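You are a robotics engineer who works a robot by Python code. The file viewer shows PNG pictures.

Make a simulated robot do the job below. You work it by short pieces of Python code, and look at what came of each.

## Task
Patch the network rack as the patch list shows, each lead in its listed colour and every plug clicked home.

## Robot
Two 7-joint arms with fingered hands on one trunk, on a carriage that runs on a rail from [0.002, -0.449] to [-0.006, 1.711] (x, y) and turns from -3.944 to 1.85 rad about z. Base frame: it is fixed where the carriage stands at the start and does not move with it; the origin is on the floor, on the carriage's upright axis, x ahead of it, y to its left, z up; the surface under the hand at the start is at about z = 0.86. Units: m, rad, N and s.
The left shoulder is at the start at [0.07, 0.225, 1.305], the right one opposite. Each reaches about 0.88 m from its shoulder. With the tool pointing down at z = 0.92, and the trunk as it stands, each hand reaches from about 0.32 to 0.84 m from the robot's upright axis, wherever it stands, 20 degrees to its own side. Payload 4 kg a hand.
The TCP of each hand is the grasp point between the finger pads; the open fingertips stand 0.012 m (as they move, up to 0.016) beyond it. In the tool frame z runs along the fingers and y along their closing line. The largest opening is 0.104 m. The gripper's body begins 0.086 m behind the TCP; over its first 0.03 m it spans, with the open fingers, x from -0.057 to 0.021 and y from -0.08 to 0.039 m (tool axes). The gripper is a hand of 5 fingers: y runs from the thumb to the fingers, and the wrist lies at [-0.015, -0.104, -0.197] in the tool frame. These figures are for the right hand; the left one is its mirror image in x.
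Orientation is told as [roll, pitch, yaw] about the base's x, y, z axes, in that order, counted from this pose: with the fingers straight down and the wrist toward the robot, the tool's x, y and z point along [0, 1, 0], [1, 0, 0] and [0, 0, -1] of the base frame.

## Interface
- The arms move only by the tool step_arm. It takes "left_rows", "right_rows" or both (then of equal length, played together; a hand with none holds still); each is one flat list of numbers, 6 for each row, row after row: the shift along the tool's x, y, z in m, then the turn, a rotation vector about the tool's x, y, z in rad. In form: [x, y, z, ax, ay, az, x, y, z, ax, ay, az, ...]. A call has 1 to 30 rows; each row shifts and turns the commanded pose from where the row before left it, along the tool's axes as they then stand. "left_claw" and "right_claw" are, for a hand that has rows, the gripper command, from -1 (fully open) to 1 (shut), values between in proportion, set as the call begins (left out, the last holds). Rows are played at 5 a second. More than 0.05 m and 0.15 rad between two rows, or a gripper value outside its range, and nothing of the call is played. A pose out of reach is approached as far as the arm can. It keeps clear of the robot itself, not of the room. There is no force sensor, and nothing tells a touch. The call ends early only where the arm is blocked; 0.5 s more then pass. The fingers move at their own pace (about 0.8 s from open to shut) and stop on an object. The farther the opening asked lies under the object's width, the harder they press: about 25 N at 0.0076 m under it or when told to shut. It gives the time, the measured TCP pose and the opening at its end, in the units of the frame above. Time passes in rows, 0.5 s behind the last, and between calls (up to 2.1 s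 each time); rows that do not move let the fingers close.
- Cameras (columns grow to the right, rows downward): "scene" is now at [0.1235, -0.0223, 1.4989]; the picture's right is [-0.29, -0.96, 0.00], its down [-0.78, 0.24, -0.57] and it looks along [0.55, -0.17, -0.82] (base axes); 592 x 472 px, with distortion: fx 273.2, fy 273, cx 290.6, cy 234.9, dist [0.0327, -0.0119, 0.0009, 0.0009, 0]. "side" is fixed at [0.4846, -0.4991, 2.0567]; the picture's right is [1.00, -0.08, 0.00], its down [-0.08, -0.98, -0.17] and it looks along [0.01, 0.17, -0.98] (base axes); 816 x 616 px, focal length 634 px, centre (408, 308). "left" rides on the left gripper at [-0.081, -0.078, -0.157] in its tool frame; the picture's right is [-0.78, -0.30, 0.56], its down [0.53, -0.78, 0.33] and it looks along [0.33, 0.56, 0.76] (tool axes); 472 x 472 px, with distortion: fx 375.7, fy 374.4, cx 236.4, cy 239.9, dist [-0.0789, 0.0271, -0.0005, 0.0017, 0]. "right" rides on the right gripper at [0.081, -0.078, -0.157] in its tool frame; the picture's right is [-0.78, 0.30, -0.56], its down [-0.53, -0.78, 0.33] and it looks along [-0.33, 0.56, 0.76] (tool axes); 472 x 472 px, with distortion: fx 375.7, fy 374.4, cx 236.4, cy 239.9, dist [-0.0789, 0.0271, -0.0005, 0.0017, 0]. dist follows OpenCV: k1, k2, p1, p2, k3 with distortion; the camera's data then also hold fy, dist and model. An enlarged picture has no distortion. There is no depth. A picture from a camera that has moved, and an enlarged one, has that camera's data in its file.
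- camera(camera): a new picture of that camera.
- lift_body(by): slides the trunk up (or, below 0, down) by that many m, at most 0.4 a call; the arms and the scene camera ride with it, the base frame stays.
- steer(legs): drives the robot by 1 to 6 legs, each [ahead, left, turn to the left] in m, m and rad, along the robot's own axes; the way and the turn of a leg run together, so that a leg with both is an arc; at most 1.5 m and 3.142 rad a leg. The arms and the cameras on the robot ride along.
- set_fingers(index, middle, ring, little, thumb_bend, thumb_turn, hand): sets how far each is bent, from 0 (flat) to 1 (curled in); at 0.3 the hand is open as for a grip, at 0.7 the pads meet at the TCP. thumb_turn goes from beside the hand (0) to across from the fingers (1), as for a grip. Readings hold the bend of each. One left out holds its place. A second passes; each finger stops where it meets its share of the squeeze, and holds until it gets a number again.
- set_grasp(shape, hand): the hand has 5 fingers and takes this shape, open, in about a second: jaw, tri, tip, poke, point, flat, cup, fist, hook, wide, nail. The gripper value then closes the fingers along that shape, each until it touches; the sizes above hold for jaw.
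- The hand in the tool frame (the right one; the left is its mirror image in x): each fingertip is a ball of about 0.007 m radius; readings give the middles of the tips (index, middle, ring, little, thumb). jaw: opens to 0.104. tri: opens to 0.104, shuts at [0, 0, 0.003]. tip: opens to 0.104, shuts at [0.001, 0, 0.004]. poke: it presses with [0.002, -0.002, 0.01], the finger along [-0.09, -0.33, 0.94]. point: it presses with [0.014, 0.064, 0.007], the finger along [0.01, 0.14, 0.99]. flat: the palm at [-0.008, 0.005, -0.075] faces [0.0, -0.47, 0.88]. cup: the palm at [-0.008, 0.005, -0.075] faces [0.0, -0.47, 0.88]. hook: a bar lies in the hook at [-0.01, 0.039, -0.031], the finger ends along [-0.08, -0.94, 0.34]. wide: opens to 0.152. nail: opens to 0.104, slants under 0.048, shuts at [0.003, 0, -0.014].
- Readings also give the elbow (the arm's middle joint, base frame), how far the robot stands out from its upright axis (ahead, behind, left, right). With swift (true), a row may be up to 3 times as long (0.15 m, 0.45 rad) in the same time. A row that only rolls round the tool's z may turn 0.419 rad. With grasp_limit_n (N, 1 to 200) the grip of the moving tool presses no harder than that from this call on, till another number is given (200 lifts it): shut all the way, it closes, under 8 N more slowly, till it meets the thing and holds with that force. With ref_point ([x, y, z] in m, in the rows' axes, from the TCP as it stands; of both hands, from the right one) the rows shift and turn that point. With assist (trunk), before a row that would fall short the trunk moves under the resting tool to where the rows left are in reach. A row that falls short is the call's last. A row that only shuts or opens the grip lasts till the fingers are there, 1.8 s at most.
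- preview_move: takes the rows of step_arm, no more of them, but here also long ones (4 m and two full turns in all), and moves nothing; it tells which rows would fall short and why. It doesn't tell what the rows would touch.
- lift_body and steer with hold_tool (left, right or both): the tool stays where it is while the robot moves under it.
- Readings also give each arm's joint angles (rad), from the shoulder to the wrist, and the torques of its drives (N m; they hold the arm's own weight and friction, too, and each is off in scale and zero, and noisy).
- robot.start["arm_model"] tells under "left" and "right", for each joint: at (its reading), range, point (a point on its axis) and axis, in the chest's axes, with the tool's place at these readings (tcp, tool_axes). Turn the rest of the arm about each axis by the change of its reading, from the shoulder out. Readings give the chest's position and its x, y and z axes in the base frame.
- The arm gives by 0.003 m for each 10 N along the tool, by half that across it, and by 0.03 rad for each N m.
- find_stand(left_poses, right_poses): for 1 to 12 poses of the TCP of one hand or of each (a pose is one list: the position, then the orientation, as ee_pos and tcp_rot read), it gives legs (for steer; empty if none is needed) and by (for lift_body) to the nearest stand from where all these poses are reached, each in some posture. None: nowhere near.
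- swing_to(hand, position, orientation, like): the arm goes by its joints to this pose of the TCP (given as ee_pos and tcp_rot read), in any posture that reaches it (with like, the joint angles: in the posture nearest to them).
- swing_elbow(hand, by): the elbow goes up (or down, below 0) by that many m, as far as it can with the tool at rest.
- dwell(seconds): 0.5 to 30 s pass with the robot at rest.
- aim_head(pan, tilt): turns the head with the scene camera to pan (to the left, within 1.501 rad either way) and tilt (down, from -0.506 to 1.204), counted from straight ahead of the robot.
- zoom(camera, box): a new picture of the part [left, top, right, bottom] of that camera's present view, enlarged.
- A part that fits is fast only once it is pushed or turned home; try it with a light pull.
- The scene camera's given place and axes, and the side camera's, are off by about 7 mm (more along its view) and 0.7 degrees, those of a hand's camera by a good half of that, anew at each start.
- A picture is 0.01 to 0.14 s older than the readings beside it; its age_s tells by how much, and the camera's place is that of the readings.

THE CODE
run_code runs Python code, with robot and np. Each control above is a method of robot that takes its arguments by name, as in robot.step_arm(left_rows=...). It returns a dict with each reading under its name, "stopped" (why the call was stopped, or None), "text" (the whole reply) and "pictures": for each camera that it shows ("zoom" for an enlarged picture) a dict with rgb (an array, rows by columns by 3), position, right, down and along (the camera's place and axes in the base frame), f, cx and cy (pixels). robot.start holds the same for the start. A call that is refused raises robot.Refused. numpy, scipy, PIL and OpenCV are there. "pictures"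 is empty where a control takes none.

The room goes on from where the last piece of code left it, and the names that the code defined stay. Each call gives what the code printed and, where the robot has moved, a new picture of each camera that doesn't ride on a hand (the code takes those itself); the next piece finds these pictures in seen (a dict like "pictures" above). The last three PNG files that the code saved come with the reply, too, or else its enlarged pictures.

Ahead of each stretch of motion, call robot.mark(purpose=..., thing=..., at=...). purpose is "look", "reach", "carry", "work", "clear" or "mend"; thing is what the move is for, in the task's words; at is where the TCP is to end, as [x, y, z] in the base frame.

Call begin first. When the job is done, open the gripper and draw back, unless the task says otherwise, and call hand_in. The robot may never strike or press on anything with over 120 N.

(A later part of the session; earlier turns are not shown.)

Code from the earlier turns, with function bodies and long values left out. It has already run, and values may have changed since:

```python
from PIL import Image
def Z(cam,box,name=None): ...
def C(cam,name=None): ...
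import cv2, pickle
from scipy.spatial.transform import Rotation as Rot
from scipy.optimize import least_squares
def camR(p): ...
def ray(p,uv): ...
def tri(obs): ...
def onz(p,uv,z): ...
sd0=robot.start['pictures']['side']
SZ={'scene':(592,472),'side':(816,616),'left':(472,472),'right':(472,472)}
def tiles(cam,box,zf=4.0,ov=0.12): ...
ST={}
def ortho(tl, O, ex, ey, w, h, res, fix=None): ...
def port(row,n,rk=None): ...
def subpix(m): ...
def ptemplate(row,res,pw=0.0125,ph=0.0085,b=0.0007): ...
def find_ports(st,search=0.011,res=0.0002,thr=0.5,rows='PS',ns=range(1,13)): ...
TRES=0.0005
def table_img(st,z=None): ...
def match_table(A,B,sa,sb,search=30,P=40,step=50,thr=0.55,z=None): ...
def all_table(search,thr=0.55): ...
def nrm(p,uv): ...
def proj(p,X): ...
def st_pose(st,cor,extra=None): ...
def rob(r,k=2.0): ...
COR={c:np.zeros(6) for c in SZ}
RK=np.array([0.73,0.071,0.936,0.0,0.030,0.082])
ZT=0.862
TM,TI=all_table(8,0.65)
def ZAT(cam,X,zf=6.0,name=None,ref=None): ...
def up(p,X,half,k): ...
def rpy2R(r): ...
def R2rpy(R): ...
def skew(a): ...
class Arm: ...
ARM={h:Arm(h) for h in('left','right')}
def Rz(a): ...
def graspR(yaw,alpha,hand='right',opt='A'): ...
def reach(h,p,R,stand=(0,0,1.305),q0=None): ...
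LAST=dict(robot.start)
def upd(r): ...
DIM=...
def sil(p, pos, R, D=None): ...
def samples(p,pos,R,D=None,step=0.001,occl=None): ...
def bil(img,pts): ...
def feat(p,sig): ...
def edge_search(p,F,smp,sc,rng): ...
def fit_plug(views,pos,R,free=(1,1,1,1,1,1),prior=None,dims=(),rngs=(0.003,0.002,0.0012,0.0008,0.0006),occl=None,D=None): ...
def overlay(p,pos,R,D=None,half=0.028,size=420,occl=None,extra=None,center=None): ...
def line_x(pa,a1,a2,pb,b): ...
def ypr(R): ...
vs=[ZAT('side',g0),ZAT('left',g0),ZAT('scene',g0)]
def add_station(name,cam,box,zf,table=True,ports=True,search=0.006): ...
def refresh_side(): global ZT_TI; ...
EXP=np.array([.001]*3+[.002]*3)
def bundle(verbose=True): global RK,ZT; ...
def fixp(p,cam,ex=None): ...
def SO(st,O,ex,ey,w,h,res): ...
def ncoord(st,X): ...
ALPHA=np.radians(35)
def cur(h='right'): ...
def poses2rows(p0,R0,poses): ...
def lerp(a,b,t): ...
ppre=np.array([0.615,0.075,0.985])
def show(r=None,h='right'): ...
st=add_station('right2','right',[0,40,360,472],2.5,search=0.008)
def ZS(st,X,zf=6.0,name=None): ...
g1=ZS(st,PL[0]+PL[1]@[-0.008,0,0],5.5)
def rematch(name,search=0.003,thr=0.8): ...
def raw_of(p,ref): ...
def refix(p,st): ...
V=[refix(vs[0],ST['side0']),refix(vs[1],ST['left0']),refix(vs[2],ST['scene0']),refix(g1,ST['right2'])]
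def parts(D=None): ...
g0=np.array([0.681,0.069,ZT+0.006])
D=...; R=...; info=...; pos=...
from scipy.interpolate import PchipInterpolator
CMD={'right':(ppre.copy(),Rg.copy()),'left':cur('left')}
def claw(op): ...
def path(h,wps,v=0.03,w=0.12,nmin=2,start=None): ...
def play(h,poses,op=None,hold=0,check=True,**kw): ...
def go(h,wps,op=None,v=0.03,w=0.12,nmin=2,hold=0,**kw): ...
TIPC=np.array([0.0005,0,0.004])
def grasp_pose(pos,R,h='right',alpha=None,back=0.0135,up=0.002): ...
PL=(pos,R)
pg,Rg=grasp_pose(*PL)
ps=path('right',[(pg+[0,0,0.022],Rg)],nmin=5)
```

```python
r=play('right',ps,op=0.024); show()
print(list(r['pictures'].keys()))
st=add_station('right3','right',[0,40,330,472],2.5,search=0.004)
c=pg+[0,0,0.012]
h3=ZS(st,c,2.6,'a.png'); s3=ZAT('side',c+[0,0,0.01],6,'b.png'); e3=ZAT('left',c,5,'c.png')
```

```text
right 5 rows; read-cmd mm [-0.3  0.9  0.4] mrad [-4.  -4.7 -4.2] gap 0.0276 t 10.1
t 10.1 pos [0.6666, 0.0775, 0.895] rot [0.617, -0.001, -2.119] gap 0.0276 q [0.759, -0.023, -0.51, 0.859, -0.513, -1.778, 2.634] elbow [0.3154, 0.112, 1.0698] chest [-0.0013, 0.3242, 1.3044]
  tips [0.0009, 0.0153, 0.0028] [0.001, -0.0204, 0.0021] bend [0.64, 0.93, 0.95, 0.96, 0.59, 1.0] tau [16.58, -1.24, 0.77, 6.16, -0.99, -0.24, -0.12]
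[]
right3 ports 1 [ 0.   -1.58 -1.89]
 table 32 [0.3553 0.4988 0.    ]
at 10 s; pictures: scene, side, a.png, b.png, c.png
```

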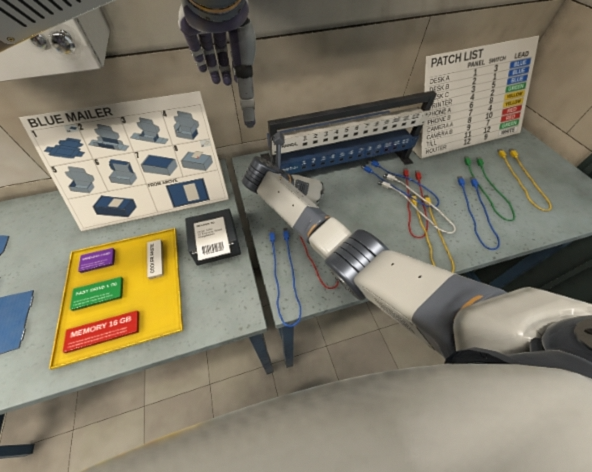

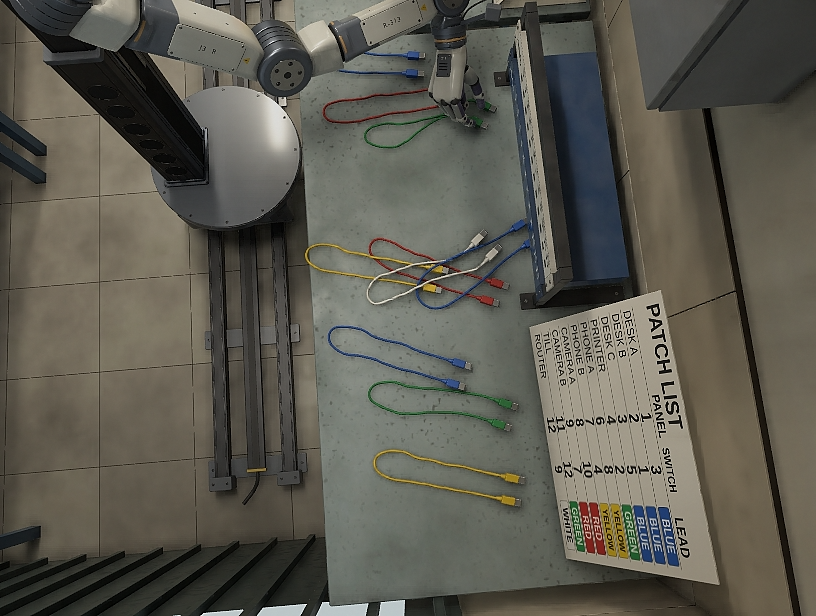

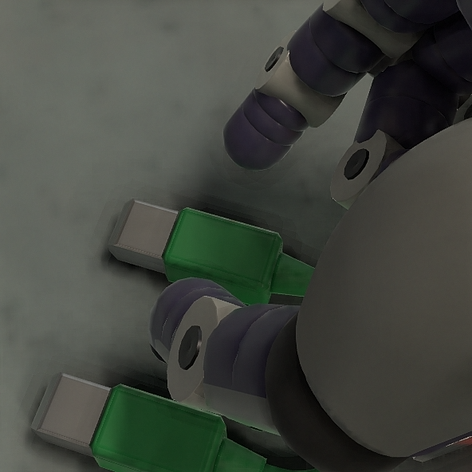

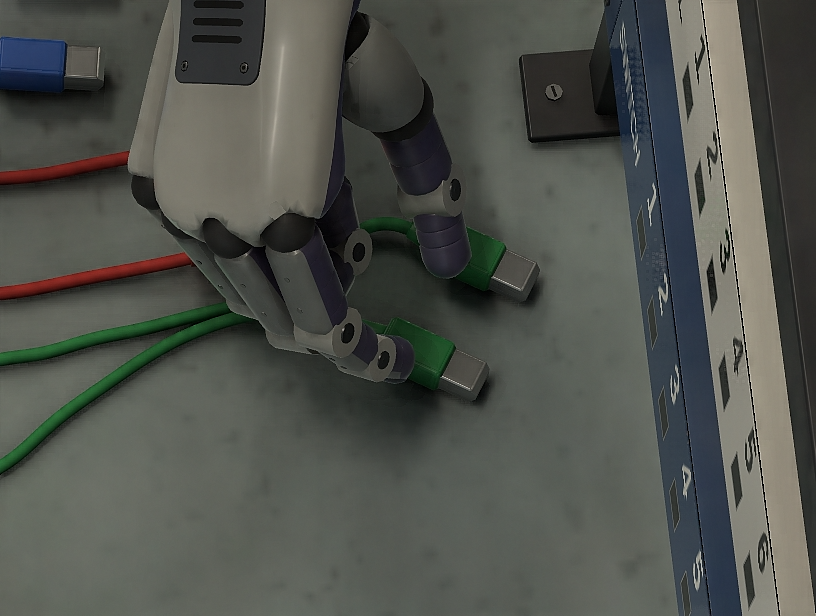

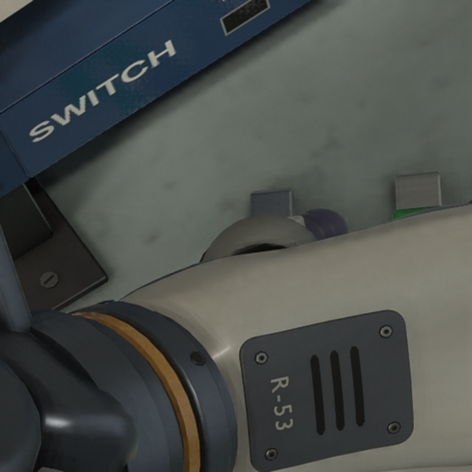

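```python
ST['right3']['ports']={}
bundle()
h3=refix(h3,ST['right3']); s3=refix(s3,ST['side0'])
def draw_balls(p,Xs,rad=0.007,col=(0,255,255),k=2,im=None):
    im=cv2.resize(p['rgb'],None,fx=k,fy=k,interpolation=cv2.INTER_CUBIC) if im is None else im
    for X in Xs:
        uv=(proj(p,X)[0]+0.5)*k-0.5; z=(X-p['position'])@camR(p)[:,2]
        cv2.circle(im,(int(uv[0]*16),int(uv[1]*16)),int(rad*p['f']/z*k*16),col,1,cv2.LINE_AA,4)
    return im
def bright(im,g=1.8): return np.clip(im.astype(np.float32)*g,0,255).astype(np.uint8)
p_,R_=CMD['right']; tips=[p_+R_@np.array(LAST['right_fingertips'][i]) for i in(0,4)]
print(tips)
a=draw_balls(dict(h3,rgb=bright(h3['rgb'])),tips); b=draw_balls(dict(s3,rgb=bright(s3['rgb'])),tips,k=3)
Image.fromarray(a).save('a.png'); Image.fromarray(b[500:1300,900:1700]).save('b.png')
```

```text
scene [ 1.  -3.9 -1.  -3.8 -9.7 -5.3] +- [1.4 1.4 2.6 1.4 1.8 2.1]
side [ 3.6  2.9  0.9 -0.5 -1.6 -0.4] +- [1.2 1.5 2.9 0.4 0.6 1.9]
left [-0.4 -1.5 -3.4 -0.7  3.   1.8] +- [1.9 1.1 2.1 2.1 2.  2.3]
right [ 3.7  1.5  3.5  0.7 -9.6  3.1] +- [1.  1.2 2.3 1.2 1.3 1.8]
RK [0.73704, 0.07903, 0.93019, 0.00298, 0.03092, 0.08477] +- [0.88 1.06 2.58 1.9  0.07 0.19] ZT 0.86139 2.64
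{'pri': 0.62, 'ex': 0.56, 'pscene0': 0.36, 'pleft0': 0.23, 'pright0': 0.28, 'pscene1': 0.23, 'pright1': 0.21, 'pright2': 0.55, 'tside0scene0': 0.56, 'tside0left0': 0.52, 'tside0right0': 0.53, 'tscene0left0': 0.45, 'tscene0right0': 0.6, 'tside0scene1': 0.43, 'tside0right1': 0.55, 'tside0right2': 0.29, 'tside0right3': 0.3}
  scene0 [-0.2 -0.3  0.   0.6 -0.1  0.1]
  left0 [ 0.1 -0.1  0.2 -0.1  0.3 -0.2]
  right0 [-0.7 -0.1 -0.3  1.7 -0.8 -1.2]
  scene1 [ 0.3  0.3  0.1 -0.4  0.2  0.3]
  right1 [ 0.9  0.  -0.2 -1.5  0.4 -2.2]
  right2 [-0.7 -0.3 -0.4 -0.5  0.3  4.7]
  right3 [ 0.2  0.7  0.6 -1.2 -0.3 -1.4]
[array([0.661 , 0.0623, 0.8928]), array([0.6792, 0.093 , 0.8934])]
at 10 s; pictures: a.png, b.png
```

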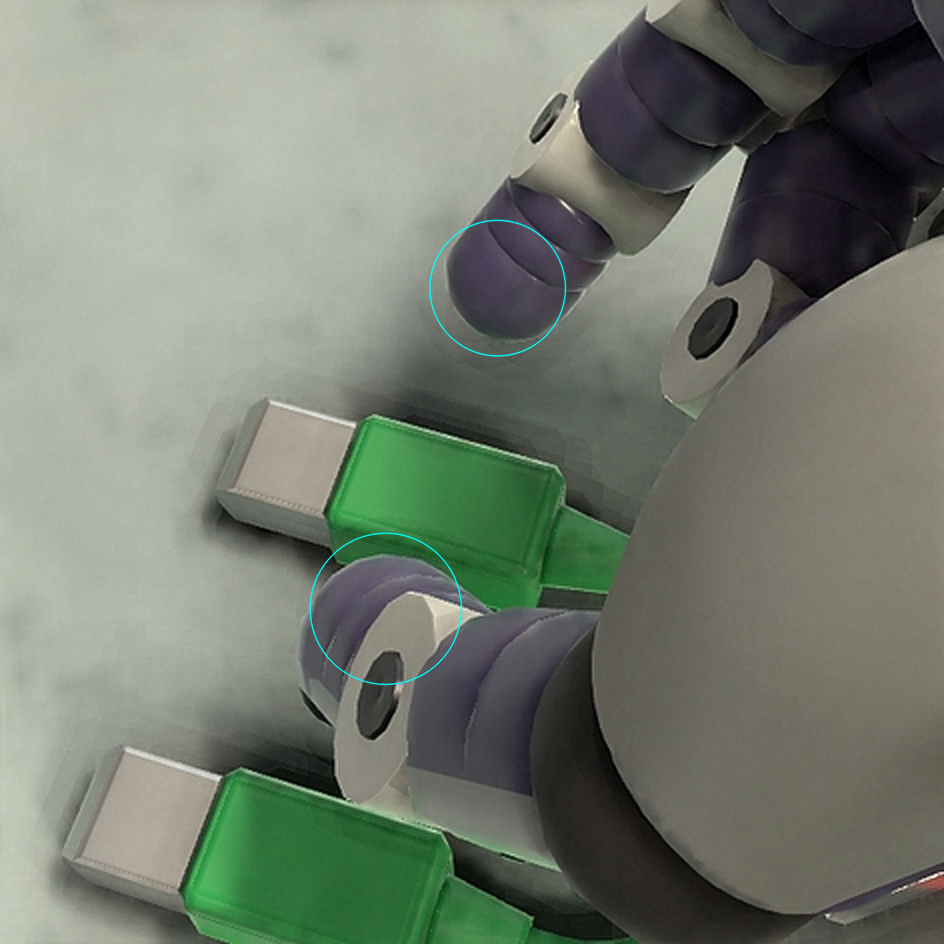

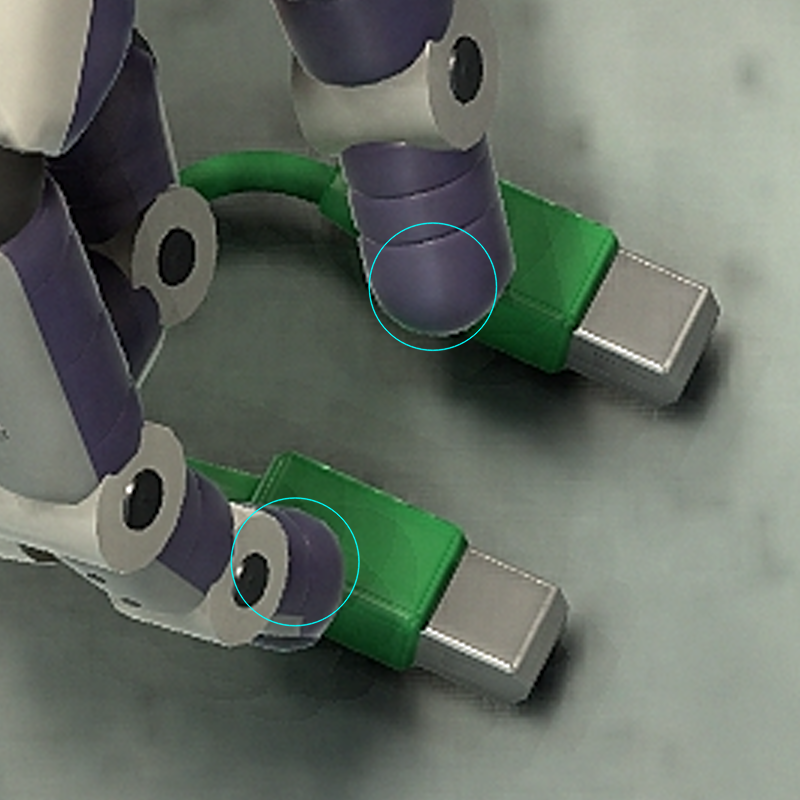

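```python
def hv(u,v): return ((u+.5)/2-.5,(v+.5)/2-.5)
def sv(u,v): return ((u+900+.5)/3-.5,(v+500+.5)/3-.5)
Xi,e1=tri([(h3,hv(507,279)),(s3,sv(284,572))]); Xt,e2=tri([(h3,hv(384,638)),(s3,sv(437,266))])
print(Xi,e1,R_.T@(Xi-p_)); print(Xt,e2,R_.T@(Xt-p_))
pos,R,D,info,sd=fit_plug([h3,refix(g1,ST['right2']),refix(vs[0],ST['side0'])],PL[0],PL[1],prior=[.005,.005,.002,.02,.05,.2]); print(pos,pos[2]-ZT,ypr(R),info); PL=(pos,R)
print('tips in plug frame',R.T@(Xi-pos),R.T@(Xt-pos))
```

```text
[0.6598 0.0613 0.8924] [np.float64(2.192764106539041e-05), np.float64(2.1927641065310447e-05)] [0.0002 0.0168 0.0028]
[0.68   0.0955 0.893 ] [np.float64(6.580084665040546e-05), np.float64(6.580084665044359e-05)] [ 0.0002 -0.023   0.002 ]
[0.6805 0.0682 0.8673] 0.005925718650195533 [-0.5426  0.0023 -0.0037] [(0.57, 115), (0.95, 111), (0.85, 100)]
tips in plug frame [-0.0142 -0.0167  0.025 ] [-0.0146  0.023   0.0258]
at 10 s; pictures: none, as the robot has not moved
```

```python
TIPC=np.array([0.0004,-0.0024,0.0025])
p_,R_=CMD['right']
tgt=p_+PL[1]@[0.0007,-0.0024,0]+[0,0,-0.0229]
print(tgt-grasp_pose(*PL,up=0.0025)[0])
go('right',[(tgt,R_)],nmin=3)
def grip(h,op,**kw): return play(h,[CMD[h]],op=op,check=False,**kw)
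grip('right',0.0); show()
st=add_station('right4','right',[0,40,330,472],2.5,ports=False,search=0.004)
c=PL[0]+PL[1]@[-0.008,0,0]
h4=ZS(st,c,3.5); s4=ZAT('side',c,6)
Image.fromarray(np.hstack([overlay(h4,*PL,size=600,half=0.03),overlay(s4,*PL,size=600,half=0.03)])).save('a.png')
```

```text
[0.0001 0.0001 0.    ]
right 3 rows; read-cmd mm [1.1 0.4 1.1] mrad [-2.1 -3.5 -4.2] gap 0.0257 t 11.3
right 1 rows; read-cmd mm [1.1 0.1 0.7] mrad [-2.1 -3.5 -4.2] gap 0.0106 t 12.4
t 12.4 pos [0.6674, 0.0743, 0.8724] rot [0.615, 0.0, -2.119] gap 0.0106 q [0.759, -0.035, -0.503, 0.777, -0.515, -1.714, 2.674] elbow [0.3152, 0.118, 1.0692] chest [-0.0013, 0.3242, 1.3044]
  tips [0.0008, 0.0092, 0.0039] [0.0006, -0.0134, 0.0029] bend [0.68, 0.94, 0.96, 0.98, 0.66, 1.0] tau [16.34, -1.78, 0.19, 5.52, -0.91, -0.26, -0.12]
right4 ports 0 
 table 33 [ 0.4404 -0.9114  0.    ]
at 12 s; pictures: scene, side, a.png
```

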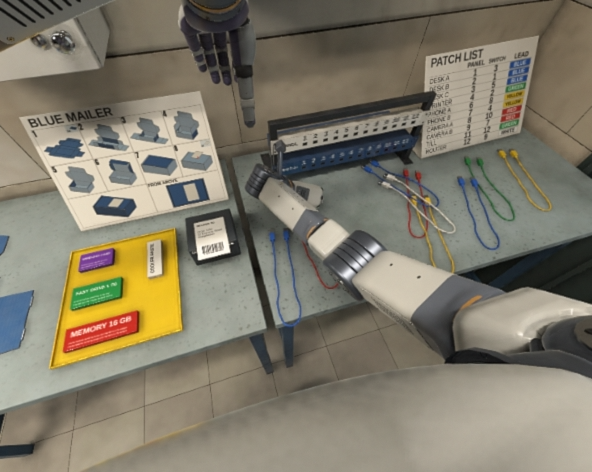

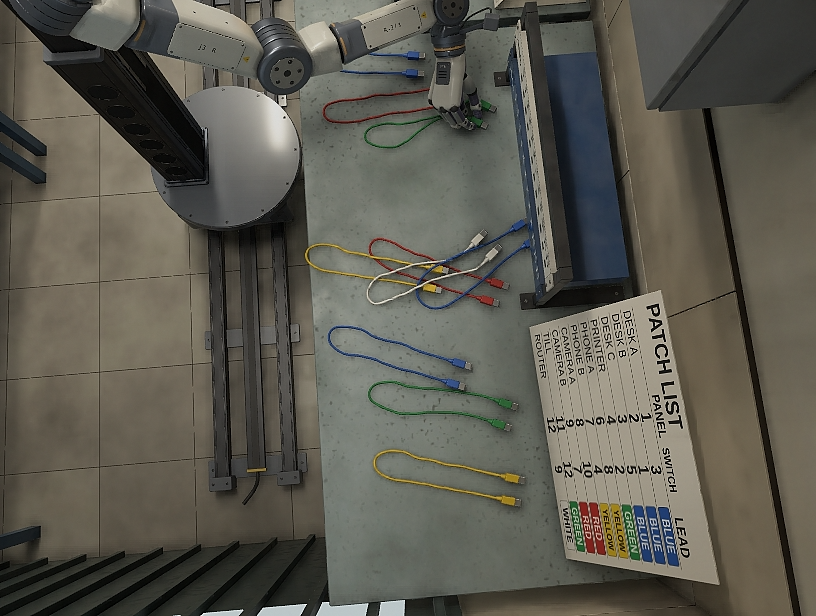

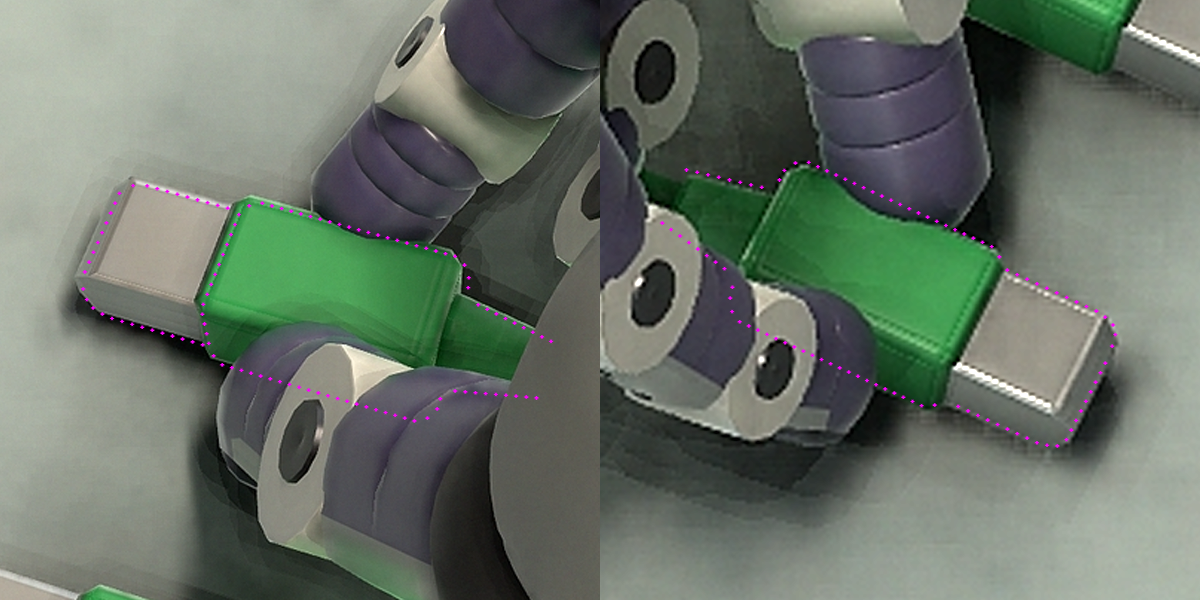

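```python
def inhand(h,pos,R): p,Q=CMD[h]; return Q.T@(pos-p),Q.T@R
def tool_for(G,pos,R): Q=R@G[1].T; return pos-Q@G[0],Q
def Rport(): return Rz(RK[3])
def plug_at(row,n,standoff): # standoff: nose tip to face; home is -Ln
    return port(row,n)-Rport()[:,0]*(standoff+DIM['Ln']),Rport()
G=inhand('right',*PL); print(G[0])
T=tool_for(G,*plug_at('S',2,0.008))
robot.mark(purpose='carry',thing='plug of the green lead to switch port 2',at=[float(a) for a in np.round(T[0],3)])
p_,R_=CMD['right']
go('right',[(p_+[0,0,0.025],R_),(T[0]+[-0.018,0,-0.004],lerp(CMD['right'],T,0.9)[1]),T],v=0.02,w=0.1); show()
st=add_station('right5','right',[0,40,330,472],2.5,search=0.004)
print({k:(round(float(v[1]),2),np.round(v[2]*1e3,1).tolist()) for k,v in st['ports'].items()})
pp=plug_at('S',2,0.008); c=pp[0]+[0.002,0,0]
h5=ZS(st,c,3.0); s5=ZAT('side',c,6)
Image.fromarray(np.hstack([overlay(h5,*pp,size=600,half=0.036,center=c,extra=[port('S',2)]),overlay(s5,*pp,size=600,half=0.036,center=c,extra=[port('S',2)])])).save('a.png')
Image.fromarray(bright(st['full']['rgb'],1.4)).save('b.png')
```

```text
[ 0.0099 -0.0023  0.0123]
right 10 rows; read-cmd mm [-0.2  0.1 -1.2] mrad [-3.7  1.2 -1.7] gap 0.0099 t 14.8
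t 14.8 pos [0.7008, 0.0458, 0.9333] rot [0.612, 0.0, -1.571] gap 0.0099 q [0.654, 0.26, -0.576, 1.276, -0.3, -1.522, 2.178] elbow [0.2833, 0.02, 1.0532] chest [-0.0003, 0.3242, 1.3065]
  tips [0.0027, 0.0105, 0.004] [0.0006, -0.0134, 0.0029] bend [0.67, 1.0, 1.0, 1.0, 0.66, 1.0] tau [16.32, 0.73, 2.63, 6.2, -1.14, 0.34, -0.09]
right5 ports 11 [-0.    0.77  2.05]
 table 0 
{('P', 1): (0.97, [0.0, -0.3, 0.7]), ('P', 2): (0.98, [-0.0, 0.1, 0.8]), ('P', 3): (0.97, [-0.0, 0.8, 0.9]), ('P', 4): (0.98, [-0.0, 1.2, 1.0]), ('S', 1): (0.82, [0.0, -0.3, 1.9]), ('S', 2): (0.81, [-0.0, 0.1, 2.0]), ('S', 3): (0.84, [-0.0, 0.7, 2.2]), ('S', 4): (0.88, [-0.0, 1.3, 2.4]), ('S', 5): (0.9, [-0.0, 2.0, 2.5]), ('S', 6): (0.87, [-0.0, 2.5, 2.7]), ('S', 7): (0.84, [-0.0, 3.3, 2.9])}
at 15 s; pictures: scene, side, a.png, b.png
```

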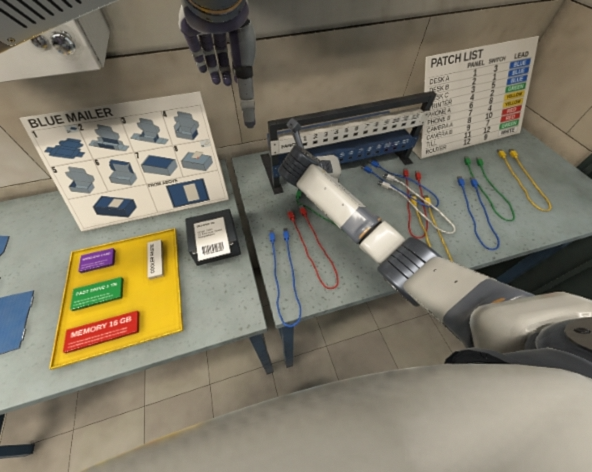

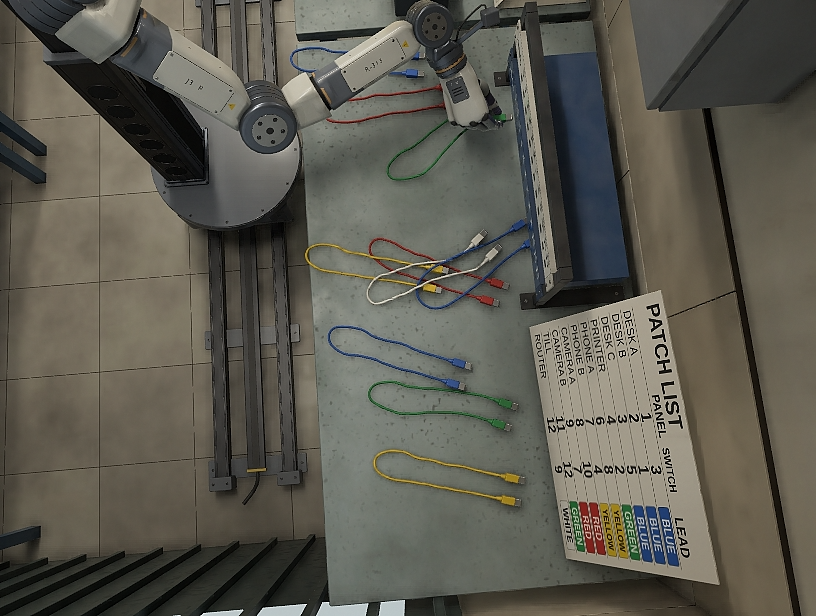

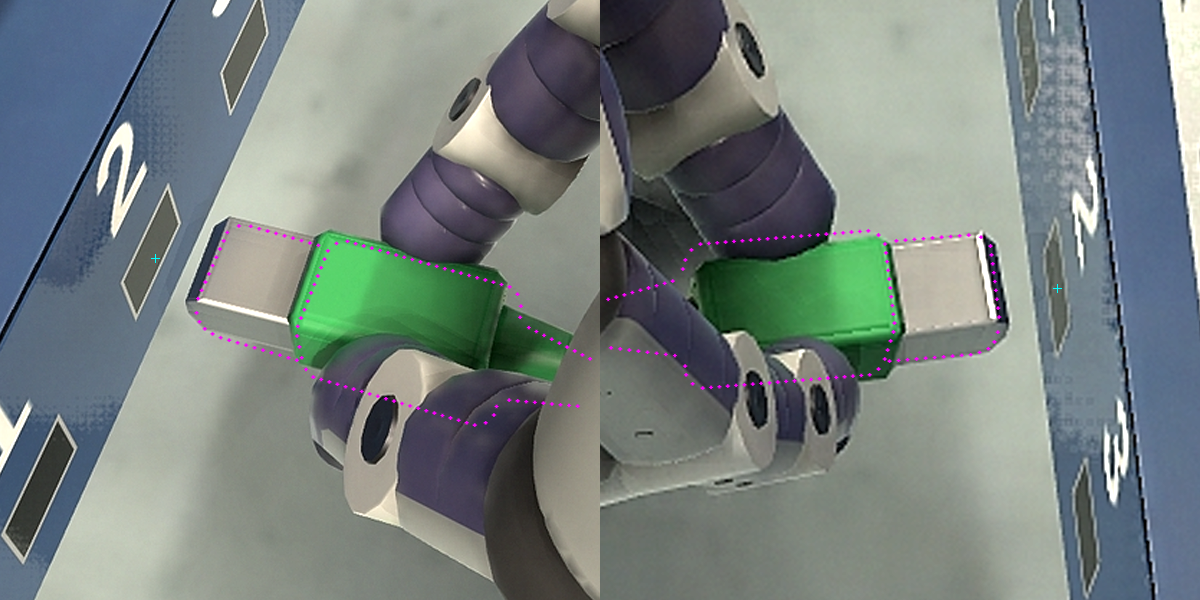

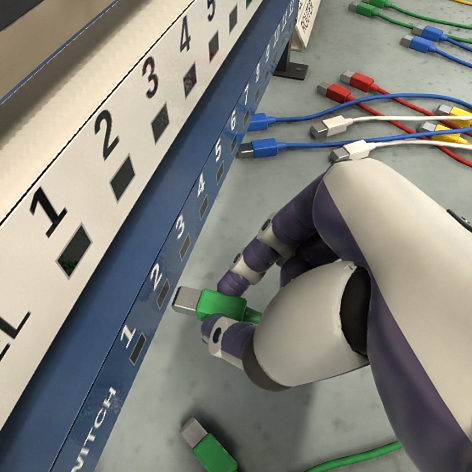

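```python
# sharp overhead views of the ports, for the overhead camera's calibration
sdp=dict(cam='side',tiles=tiles('side',[505,70,565,300],6))
pp_=find_ports(sdp,search=0.0025,thr=0.5); print({k:(round(float(v[1]),2),np.round(v[2][1:]*1e3,1).tolist()) for k,v in pp_.items()})
ST['side0']['ports']=pp_
ST['right5']['ports']=find_ports(ST['right5'],search=0.004,thr=0.78)
bundle()
ST['right5']['ports']=find_ports(ST['right5'],search=0.002,thr=0.78)
print({k:(round(float(v[1]),2),np.round(v[2][1:]*1e3,1).tolist()) for k,v in ST['right5']['ports'].items()})
def finger_occl(p,h,pose=None):
    P,Q=pose or CMD[h]; m=np.array([1 if h=='right' else -1,1,1])
    ti=np.array(LAST[h+'_fingertips'][0])+[0,0.002,0]; tt=np.array(LAST[h+'_fingertips'][4])+[0,-0.002,0]
    S=[(ti,0.0082),(ti+m*[0.001,0.004,-0.008],0.009),(ti+m*[0.003,0.008,-0.017],0.0105),(ti+m*[0.005,0.014,-0.028],0.011),(ti+m*[0.006,0.019,-0.04],0.012),
       (tt,0.0095),(tt+[0,-0.005,-0.009],0.0105),(tt+[0,-0.011,-0.02],0.012),(tt+[0,-0.016,-0.033],0.012),(tt+[0,-0.02,-0.046],0.014),(np.array([0,-0.04,-0.068]),0.019),(m*[-0.011,0.018,-0.028],0.012)]
    X=np.array([P+Q@s[0] for s in S]); uv=proj(p,X); rad=np.array([s[1] for s in S])*p['f']/((X-p['position'])@camR(p)[:,2])
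    return lambda q: bool((np.linalg.norm(uv-q,axis=1)<rad).any())
h5=refix(h5,ST['right5']); s5=refix(s5,ST['side0'])
oc=[finger_occl(p,'right') for p in(h5,s5)]
pos,R,D,info,sd=fit_plug([h5,s5],*pp,occl=oc,prior=[.003,.003,.003,.15,.15,.15])
def rel(pos,R,row,n):
    Q=Rport(); tip=pos+R@[DIM['Ln'],0,0]
    return np.round(Q.T@(tip-port(row,n))*1e3,2),np.round(np.degrees(ypr(Q.T@R)),1)
print('nose tip (x,y,z) mm and yaw,pitch,roll',rel(pos,R,'S',2),info,np.round(sd*1e3,2))
Image.fromarray(np.hstack([overlay(p,pos,R,size=600,half=0.03,center=c,extra=[port('S',2)],occl=o) for p,o in zip((h5,s5),oc)])).save('a.png')
```

```text
{('P', 1): (0.97, [0.2, -0.2]), ('P', 2): (0.97, [0.1, -0.3]), ('P', 3): (0.97, [0.1, -0.3]), ('P', 4): (0.94, [-0.1, -0.4]), ('P', 5): (0.98, [0.1, -0.3]), ('P', 6): (0.98, [0.1, -0.3]), ('P', 7): (0.97, [0.1, -0.3]), ('P', 8): (0.97, [0.1, -0.3]), ('P', 9): (0.97, [0.1, -0.4]), ('P', 10): (0.97, [-0.0, -0.4]), ('P', 11): (0.96, [-0.0, -0.4]), ('P', 12): (0.97, [0.0, -0.4]), ('S', 1): (0.77, [0.2, -0.3]), ('S', 2): (0.79, [0.1, -0.3]), ('S', 3): (0.81, [0.2, -0.3]), ('S', 4): (0.82, [0.2, -0.3]), ('S', 5): (0.8, [0.1, -0.3]), ('S', 6): (0.8, [0.1, -0.3]), ('S', 7): (0.79, [0.1, -0.4]), ('S', 8): (0.79, [0.1, -0.3]), ('S', 9): (0.75, [0.0, -0.4]), ('S', 10): (0.77, [0.1, -0.4]), ('S', 11): (0.75, [0.0, -0.4]), ('S', 12): (0.78, [0.0, -0.4])}
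scene [ 0.8 -3.9 -0.8 -3.7 -9.4 -4.9] +- [1.3 1.3 2.4 1.4 1.7 2. ]
side [ 3.9  2.5  0.6 -1.1 -1.7  0.1] +- [1.  1.3 2.5 0.2 0.4 1.7]
left [-0.2 -1.5 -3.2 -0.3  3.2  2.1] +- [1.8 1.1 2.  2.1 2.  2.2]
right [ 3.6  1.6  3.7  0.3 -9.1  3.6] +- [0.8 1.1 2.2 1.  1.2 1.6]
RK [0.73736, 0.07877, 0.92994, 0.00256, 0.03093, 0.08479] +- [0.79 0.92 2.41 1.73 0.06 0.17] ZT 0.86109 2.46
{'pri': 0.61, 'ex': 0.54, 'pscene0': 0.38, 'pside0': 0.46, 'pleft0': 0.22, 'pright0': 0.23, 'pscene1': 0.25, 'pright1': 0.2, 'pright2': 0.54, 'pright5': 0.31, 'tside0scene0': 0.56, 'tside0left0': 0.52, 'tside0right0': 0.53, 'tscene0left0': 0.45, 'tscene0right0': 0.6, 'tside0scene1': 0.43, 'tside0right1': 0.55, 'tside0right2': 0.29, 'tside0right3': 0.3, 'tside0right4': 0.3}
  scene0 [-0.2 -0.4  0.1  0.6 -0.1  0. ]
  left0 [ 0.1 -0.1  0.2 -0.1  0.3 -0.3]
  right0 [-0.7 -0.2 -0.2  1.7 -0.7 -0.9]
  scene1 [ 0.4  0.3  0.  -0.4  0.2  0.3]
  right1 [ 1.   0.1 -0.2 -1.4  0.4 -1.8]
  right2 [-0.5 -0.5 -0.3 -0.9  0.1  5. ]
  right3 [ 0.5  0.5  0.7 -1.4 -0.4 -1. ]
  right4 [-0.2 -0.2 -0.8  0.7  0.3 -0.1]
  right5 [-0.5  0.6  0.6  0.3  0.2 -1.3]
{('P', 1): (0.97, [0.0, -0.0]), ('P', 2): (0.97, [-0.1, 0.0]), ('P', 3): (0.96, [0.1, 0.0]), ('P', 4): (0.97, [-0.0, 0.0]), ('S', 3): (0.78, [-0.0, -0.0]), ('S', 4): (0.82, [0.0, -0.0]), ('S', 5): (0.84, [0.1, -0.0]), ('S', 6): (0.82, [-0.1, 0.0]), ('S', 7): (0.8, [0.0, 0.0]), ('S', 8): (0.83, [0.1, 0.0]), ('S', 9): (0.79, [0.2, 0.0])}
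nose tip (x,y,z) mm and yaw,pitch,roll (array([-7.02,  0.23, -0.2 ]), array([ 2.7, -1.8,  1.7])) [(0.89, 82), (0.82, 68)] [ 0.06  0.05  0.1  36.38  9.6   4.83]
at 15 s; pictures: a.png
```

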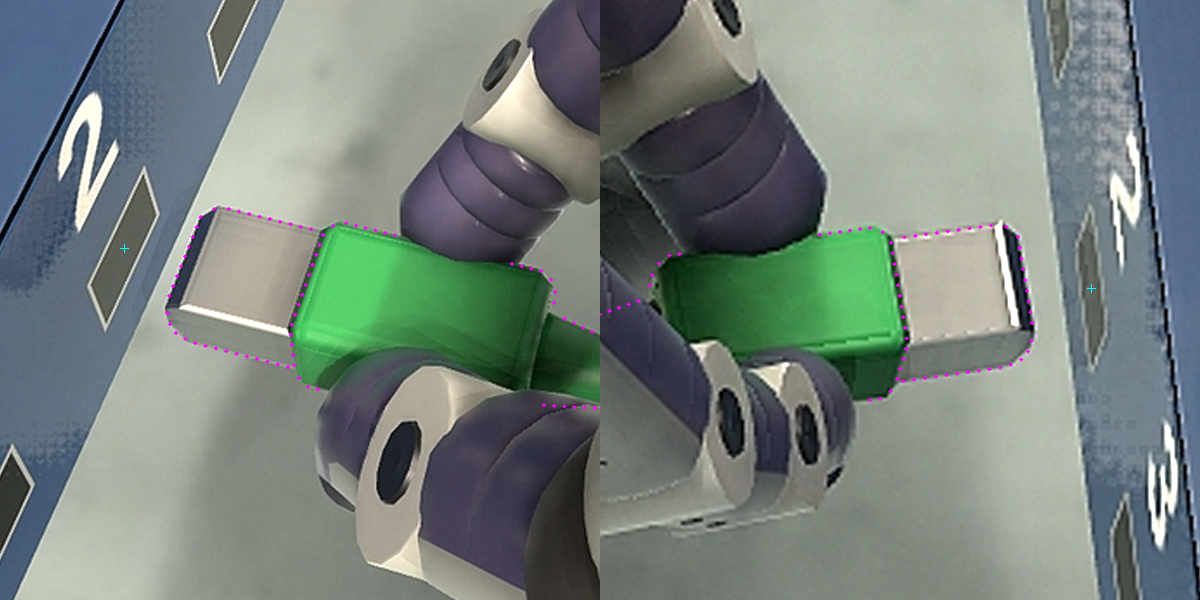

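```python
def localize(st,table=False):
    pt=st['ports']; X=np.array([port(*a) for a in pt]); ob=np.array([b[0] for b in pt.values()])
    def res(x):
        o,R=st_pose(st,COR,x); c=(X-o)@R
        return np.r_[rob(((c[:,:2]/c[:,2:]-ob)*c[:,2:]).ravel()/0.00008),x/EXP]
    s=least_squares(res,st.get('ex',np.zeros(6)),x_scale=0.001); st['ex']=s.x
    return float(np.sqrt(np.mean(s.fun[:-6]**2)))
USED=set()
def look_port(h,row,n,guess,name='a.png',draw=True,prior=(.003,.003,.003,.12,.12,.12),rngs=(0.0025,0.0018,0.0012,0.0008,0.0006),wl=0.35):
    full=C(h); st=dict(cam=h,tiles=[full],full=full)
    cand=[(r_,k) for r_ in 'PS' for k in range(1,13)]
    uv=proj(fixp(full,h),np.array([port(*a) for a in cand])); ok=(uv>8).all(1)&(uv<464).all(1)
    box=[uv[ok,0].min()-25,uv[ok,1].min()-25,uv[ok,0].max()+25,uv[ok,1].max()+25]
    st['tiles']=tiles(h,box,2.3)
    for srch in(0.005,0.0015):
        st['ports']={k:v for k,v in find_ports(st,search=srch,thr=0.72).items() if k not in USED}
        e=localize(st) if len(st['ports'])>=2 else None
    c=guess[0]+guess[1]@[-0.003,0,0]
    hv_=ZS(st,c,3.0); sv_=ZAT('side',c,6,ref=sd0); hv_['wl']=sv_['wl']=wl
    oc=[finger_occl(p,h) for p in(hv_,sv_)]
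    pos,R,D,info,sd=fit_plug([hv_,sv_],*guess,occl=oc,prior=prior,rngs=rngs)
    print(f'{row}{n}: ports',len(st['ports']),'rms',None if e is None else round(e,2),'ex',np.round(st.get('ex',np.zeros(6))*1e3,1),'| tip mm, ypr deg',*rel(pos,R,row,n),info)
    if draw: Image.fromarray(np.hstack([overlay(p,pos,R,size=560,half=0.032,center=c,extra=[port(row,n)],occl=o) for p,o in zip((hv_,sv_),oc)])).save(name)
    st['views']=(hv_,sv_)
    return pos,R,st
G=inhand('right',pos,R)
robot.mark(purpose='work',thing='push the green plug into switch port 2',at=[float(a) for a in np.round(tool_for(G,*plug_at('S',2,-0.0129))[0],3)])
def line_in(h,G,row,n,ds,off=(0,0)):
    return [tool_for(G,plug_at(row,n,d)[0]+Rport()@[0,off[0],off[1]],Rport()) for d in ds]
play('right',line_in('right',G,'S',2,[0.004,0.001,-0.002,-0.005,-0.007])); show()
pos,R,st6=look_port('right','S',2,plug_at('S',2,-0.007))
```

```text
right 5 rows; read-cmd mm [-1.6 -0.4  2.6] mrad [ 0.7 -3.  -0.1] gap 0.0099 t 16.4
t 16.4 pos [0.7135, 0.0467, 0.9382] rot [0.587, -0.026, -1.617] gap 0.0099 q [0.721, 0.209, -0.583, 1.157, -0.33, -1.543, 2.187] elbow [0.3013, 0.0363, 1.0678] chest [-0.0022, 0.3251, 1.3058]
  tips [0.0006, 0.0104, 0.0041] [0.0012, -0.0113, 0.0033] bend [0.67, 1.0, 1.0, 1.0, 0.66, 1.0] tau [18.98, 0.72, 2.62, 6.51, -1.25, 0.78, 0.0]
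S2: ports 13 rms 0.55 ex [-0.9  0.2  0.  -0.6 -2.4 -0.3] | tip mm, ypr deg [ 4.15 -0.23  0.2 ] [-0.9  3.2 -0.2] [(0.79, 66), (0.63, 60)]
at 17 s; pictures: scene, side, a.png
```

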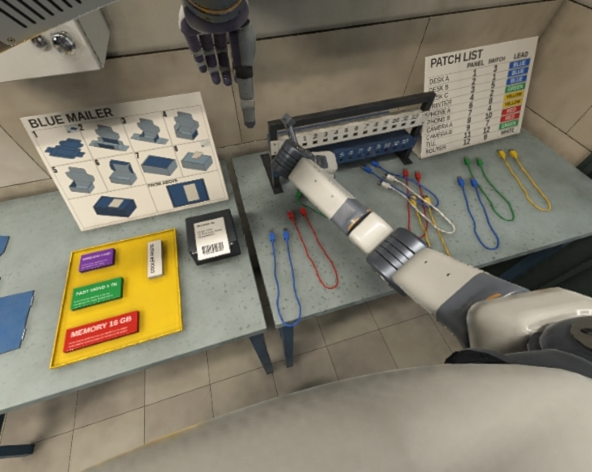

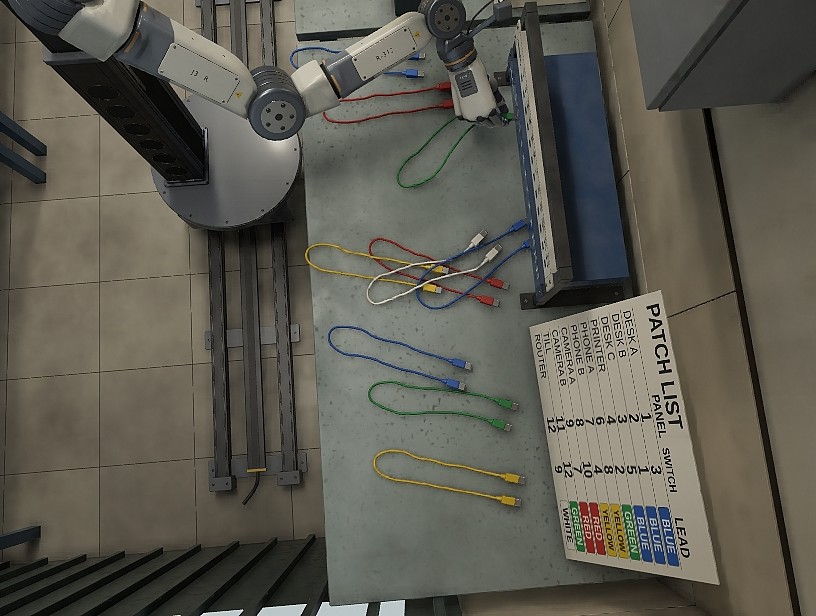

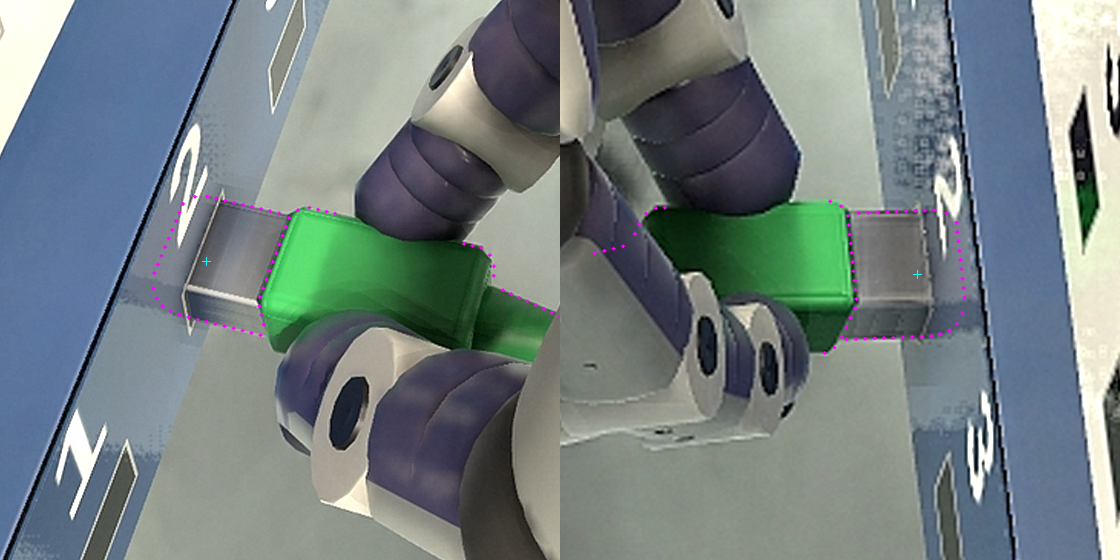

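```python
def nominal_mount(h):
    ps=[];Rs=[]
    for k,st in ST.items():
        if st['cam']==h and 'tcp' in st:
            Rt=rpy2R(st['tcp'][1]); p=st['tiles'][0]; ps.append(Rt.T@(p['position']-st['tcp'][0])); Rs.append(Rt.T@camR(p))
    return np.array(ps),Rot.from_matrix(Rs).mean().as_matrix()
ST['right0']['tcp']=(np.array(robot.start['right_ee_pos']),np.array(robot.start['right_tcp_rot']))
ps_,Rm=nominal_mount('right'); print(ps_*1e3,ps_.mean(0),Rm.T)
MOUNT={'right':(np.array([0.0814,-0.0778,-0.1572]),Rm)}
Mx=np.diag([-1.,1,1]); MOUNT['left']=(Mx@MOUNT['right'][0],Mx@Rm@Mx)
def true_tool(st):
    h=st['cam']; o,R=st_pose(st,COR,st.get('ex')); c=COR[h]; m,Q=MOUNT[h]
    m2=m+Q@c[:3]; Q2=Q@Rot.from_rotvec(c[3:]).as_matrix(); Rt=R@Q2.T
    return o-Rt@m2,Rt
def dpose(a,b): return np.round((a[0]-b[0])*1e3,2),np.round(Rot.from_matrix(a[1]@b[1].T).as_rotvec()*1e3,1)
print('free',dpose(true_tool(ST['right5']),T)); print('loaded',dpose(true_tool(st6),CMD['right']))
print('at table',dpose(true_tool(ST['right4']),(tgt,R_)))
_samples=samples
def samples(p,pos,R,D=None,step=0.001,occl=None):
    out,sc=_samples(p,pos,R,D,step,occl); PT=parts(D); keep=[]; u=Rport()[:,0]
    for s in out:
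        X=pos+R@(PT[s[0]][0][s[1]]*(1-s[3])+PT[s[0]][0][s[2]]*s[3])
        if X[2]>0.91 and (X-RK[:3])@u>(-0.0012 if s[0]=='nose' else 0.002): continue
        keep.append(s)
    return keep,sc
hv_,sv_=st6['views']; oc=[finger_occl(p,'right') for p in(hv_,sv_)]
pos,R,D,info,sd=fit_plug([hv_,sv_],pos,R,occl=oc,prior=(.003,.003,.003,.12,.12,.12)); print(rel(pos,R,'S',2),info, 'body front',(pos-port('S',2))*1e3)
def wrench(h,r0,r1):
    q=np.array(r1[h+'_joint angles']); t,Rc,P,A=ARM[h].fk(q); J=np.cross(A,t-P)
    return np.linalg.lstsq(J,np.array(r1[h+'_joint torques'])-np.array(r0[h+'_joint torques']),rcond=None)[0]
FREE={'right_joint torques':[16.32,0.73,2.63,6.2,-1.14,0.34,-0.09]}
print('force by torques',wrench('right',FREE,LAST))
z6=ZS(st6,port('S',2)+[-0.006,0,0],6); Image.fromarray(bright(z6['rgb'],1.6)).resize((800,800),Image.BICUBIC).save('a.png')
```

```text
[[  82.378   -77.9177 -156.1   ]
 [  83.4669  -78.2175 -156.9166]
 [  82.213   -78.2998 -156.931 ]
 [  80.7797  -77.7391 -156.0037]
 [  80.4954  -78.6955 -157.6417]
 [  81.815   -77.2953 -156.624 ]] [ 0.0819 -0.078  -0.1567] [[-0.7762  0.2962 -0.5566]
 [-0.5348 -0.7768  0.3325]
 [-0.3339  0.5558  0.7613]]
free (array([ 0.2 ,  0.72, -1.05]), array([-0.6, -0.7, -2.6]))
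loaded (array([-1.57,  0.92,  0.8 ]), array([ 0.7, -2.6,  0.5]))
at table (array([ 0.35,  1.2 , -0.23]), array([-2. , -2.8, -4.6]))
(array([ 4.15, -0.22,  0.3 ]), array([-0.9,  3.1, -0.9])) [(0.91, 46), (0.7, 40)] body front [-8.7327 -0.0485  0.9928]
force by torques [ 4.3431 -0.1902  1.0425]
at 17 s; pictures: a.png
```

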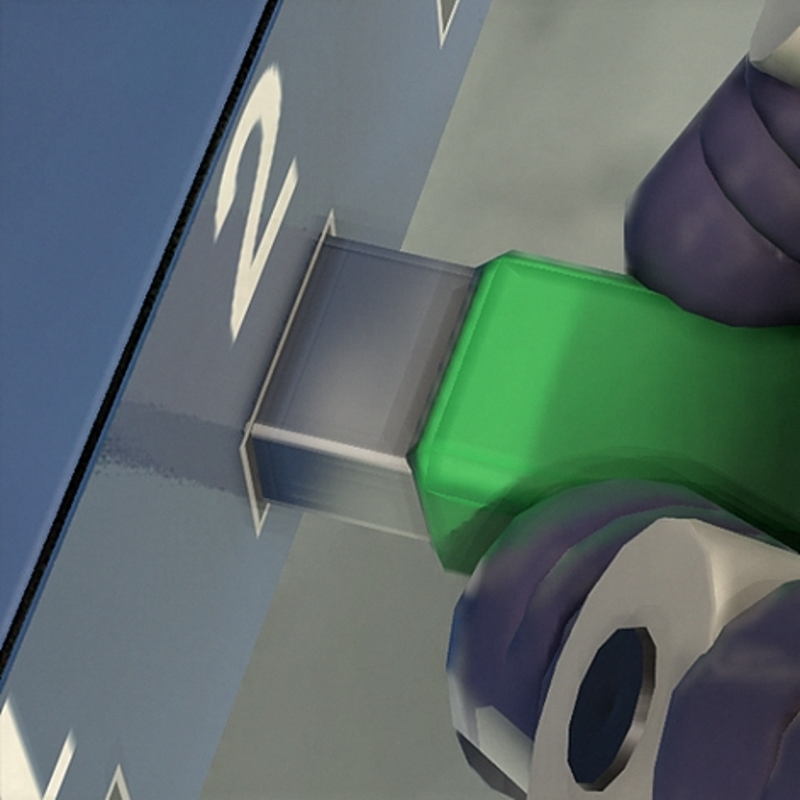

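```python
play('right',[line_in('right',G,'S',2,[d],(0,o))[0] for d,o in((-0.0075,-0.0015),(-0.009,-0.0022),(-0.011,-0.0024))]); show()
pos,R,st7=look_port('right','S',2,plug_at('S',2,-0.008))
print('hand',dpose(true_tool(st7),CMD['right']),'force',wrench('right',FREE,LAST))
```

```text
right 3 rows; read-cmd mm [-1.8 -0.3  1.6] mrad [-1.3 -1.9  0.9] gap 0.0087 t 17.5
t 17.5 pos [0.7173, 0.0468, 0.9348] rot [0.586, -0.028, -1.616] gap 0.0087 q [0.73, 0.199, -0.585, 1.127, -0.333, -1.527, 2.192] elbow [0.3016, 0.0418, 1.0647] chest [-0.002, 0.3246, 1.3056]
  tips [0.0012, 0.0108, 0.0045] [0.0008, -0.012, 0.0028] bend [0.67, 1.0, 1.0, 1.0, 0.65, 1.0] tau [18.93, 0.05, 1.85, 6.28, -1.29, 1.33, 0.04]
S2: ports 13 rms 0.48 ex [-1.   0.  -0.   0.8  0.6 -1. ] | tip mm, ypr deg [ 7.18 -0.27  0.24] [-1.7 -1.5 -0.6] [(0.93, 42), (0.71, 34)]
hand (array([-2.69,  1.75,  0.73]), array([-0.4, -2.5, -0.3])) force [ 7.489   0.5935 -0.9467]
at 18 s; pictures: scene, side, a.png
```

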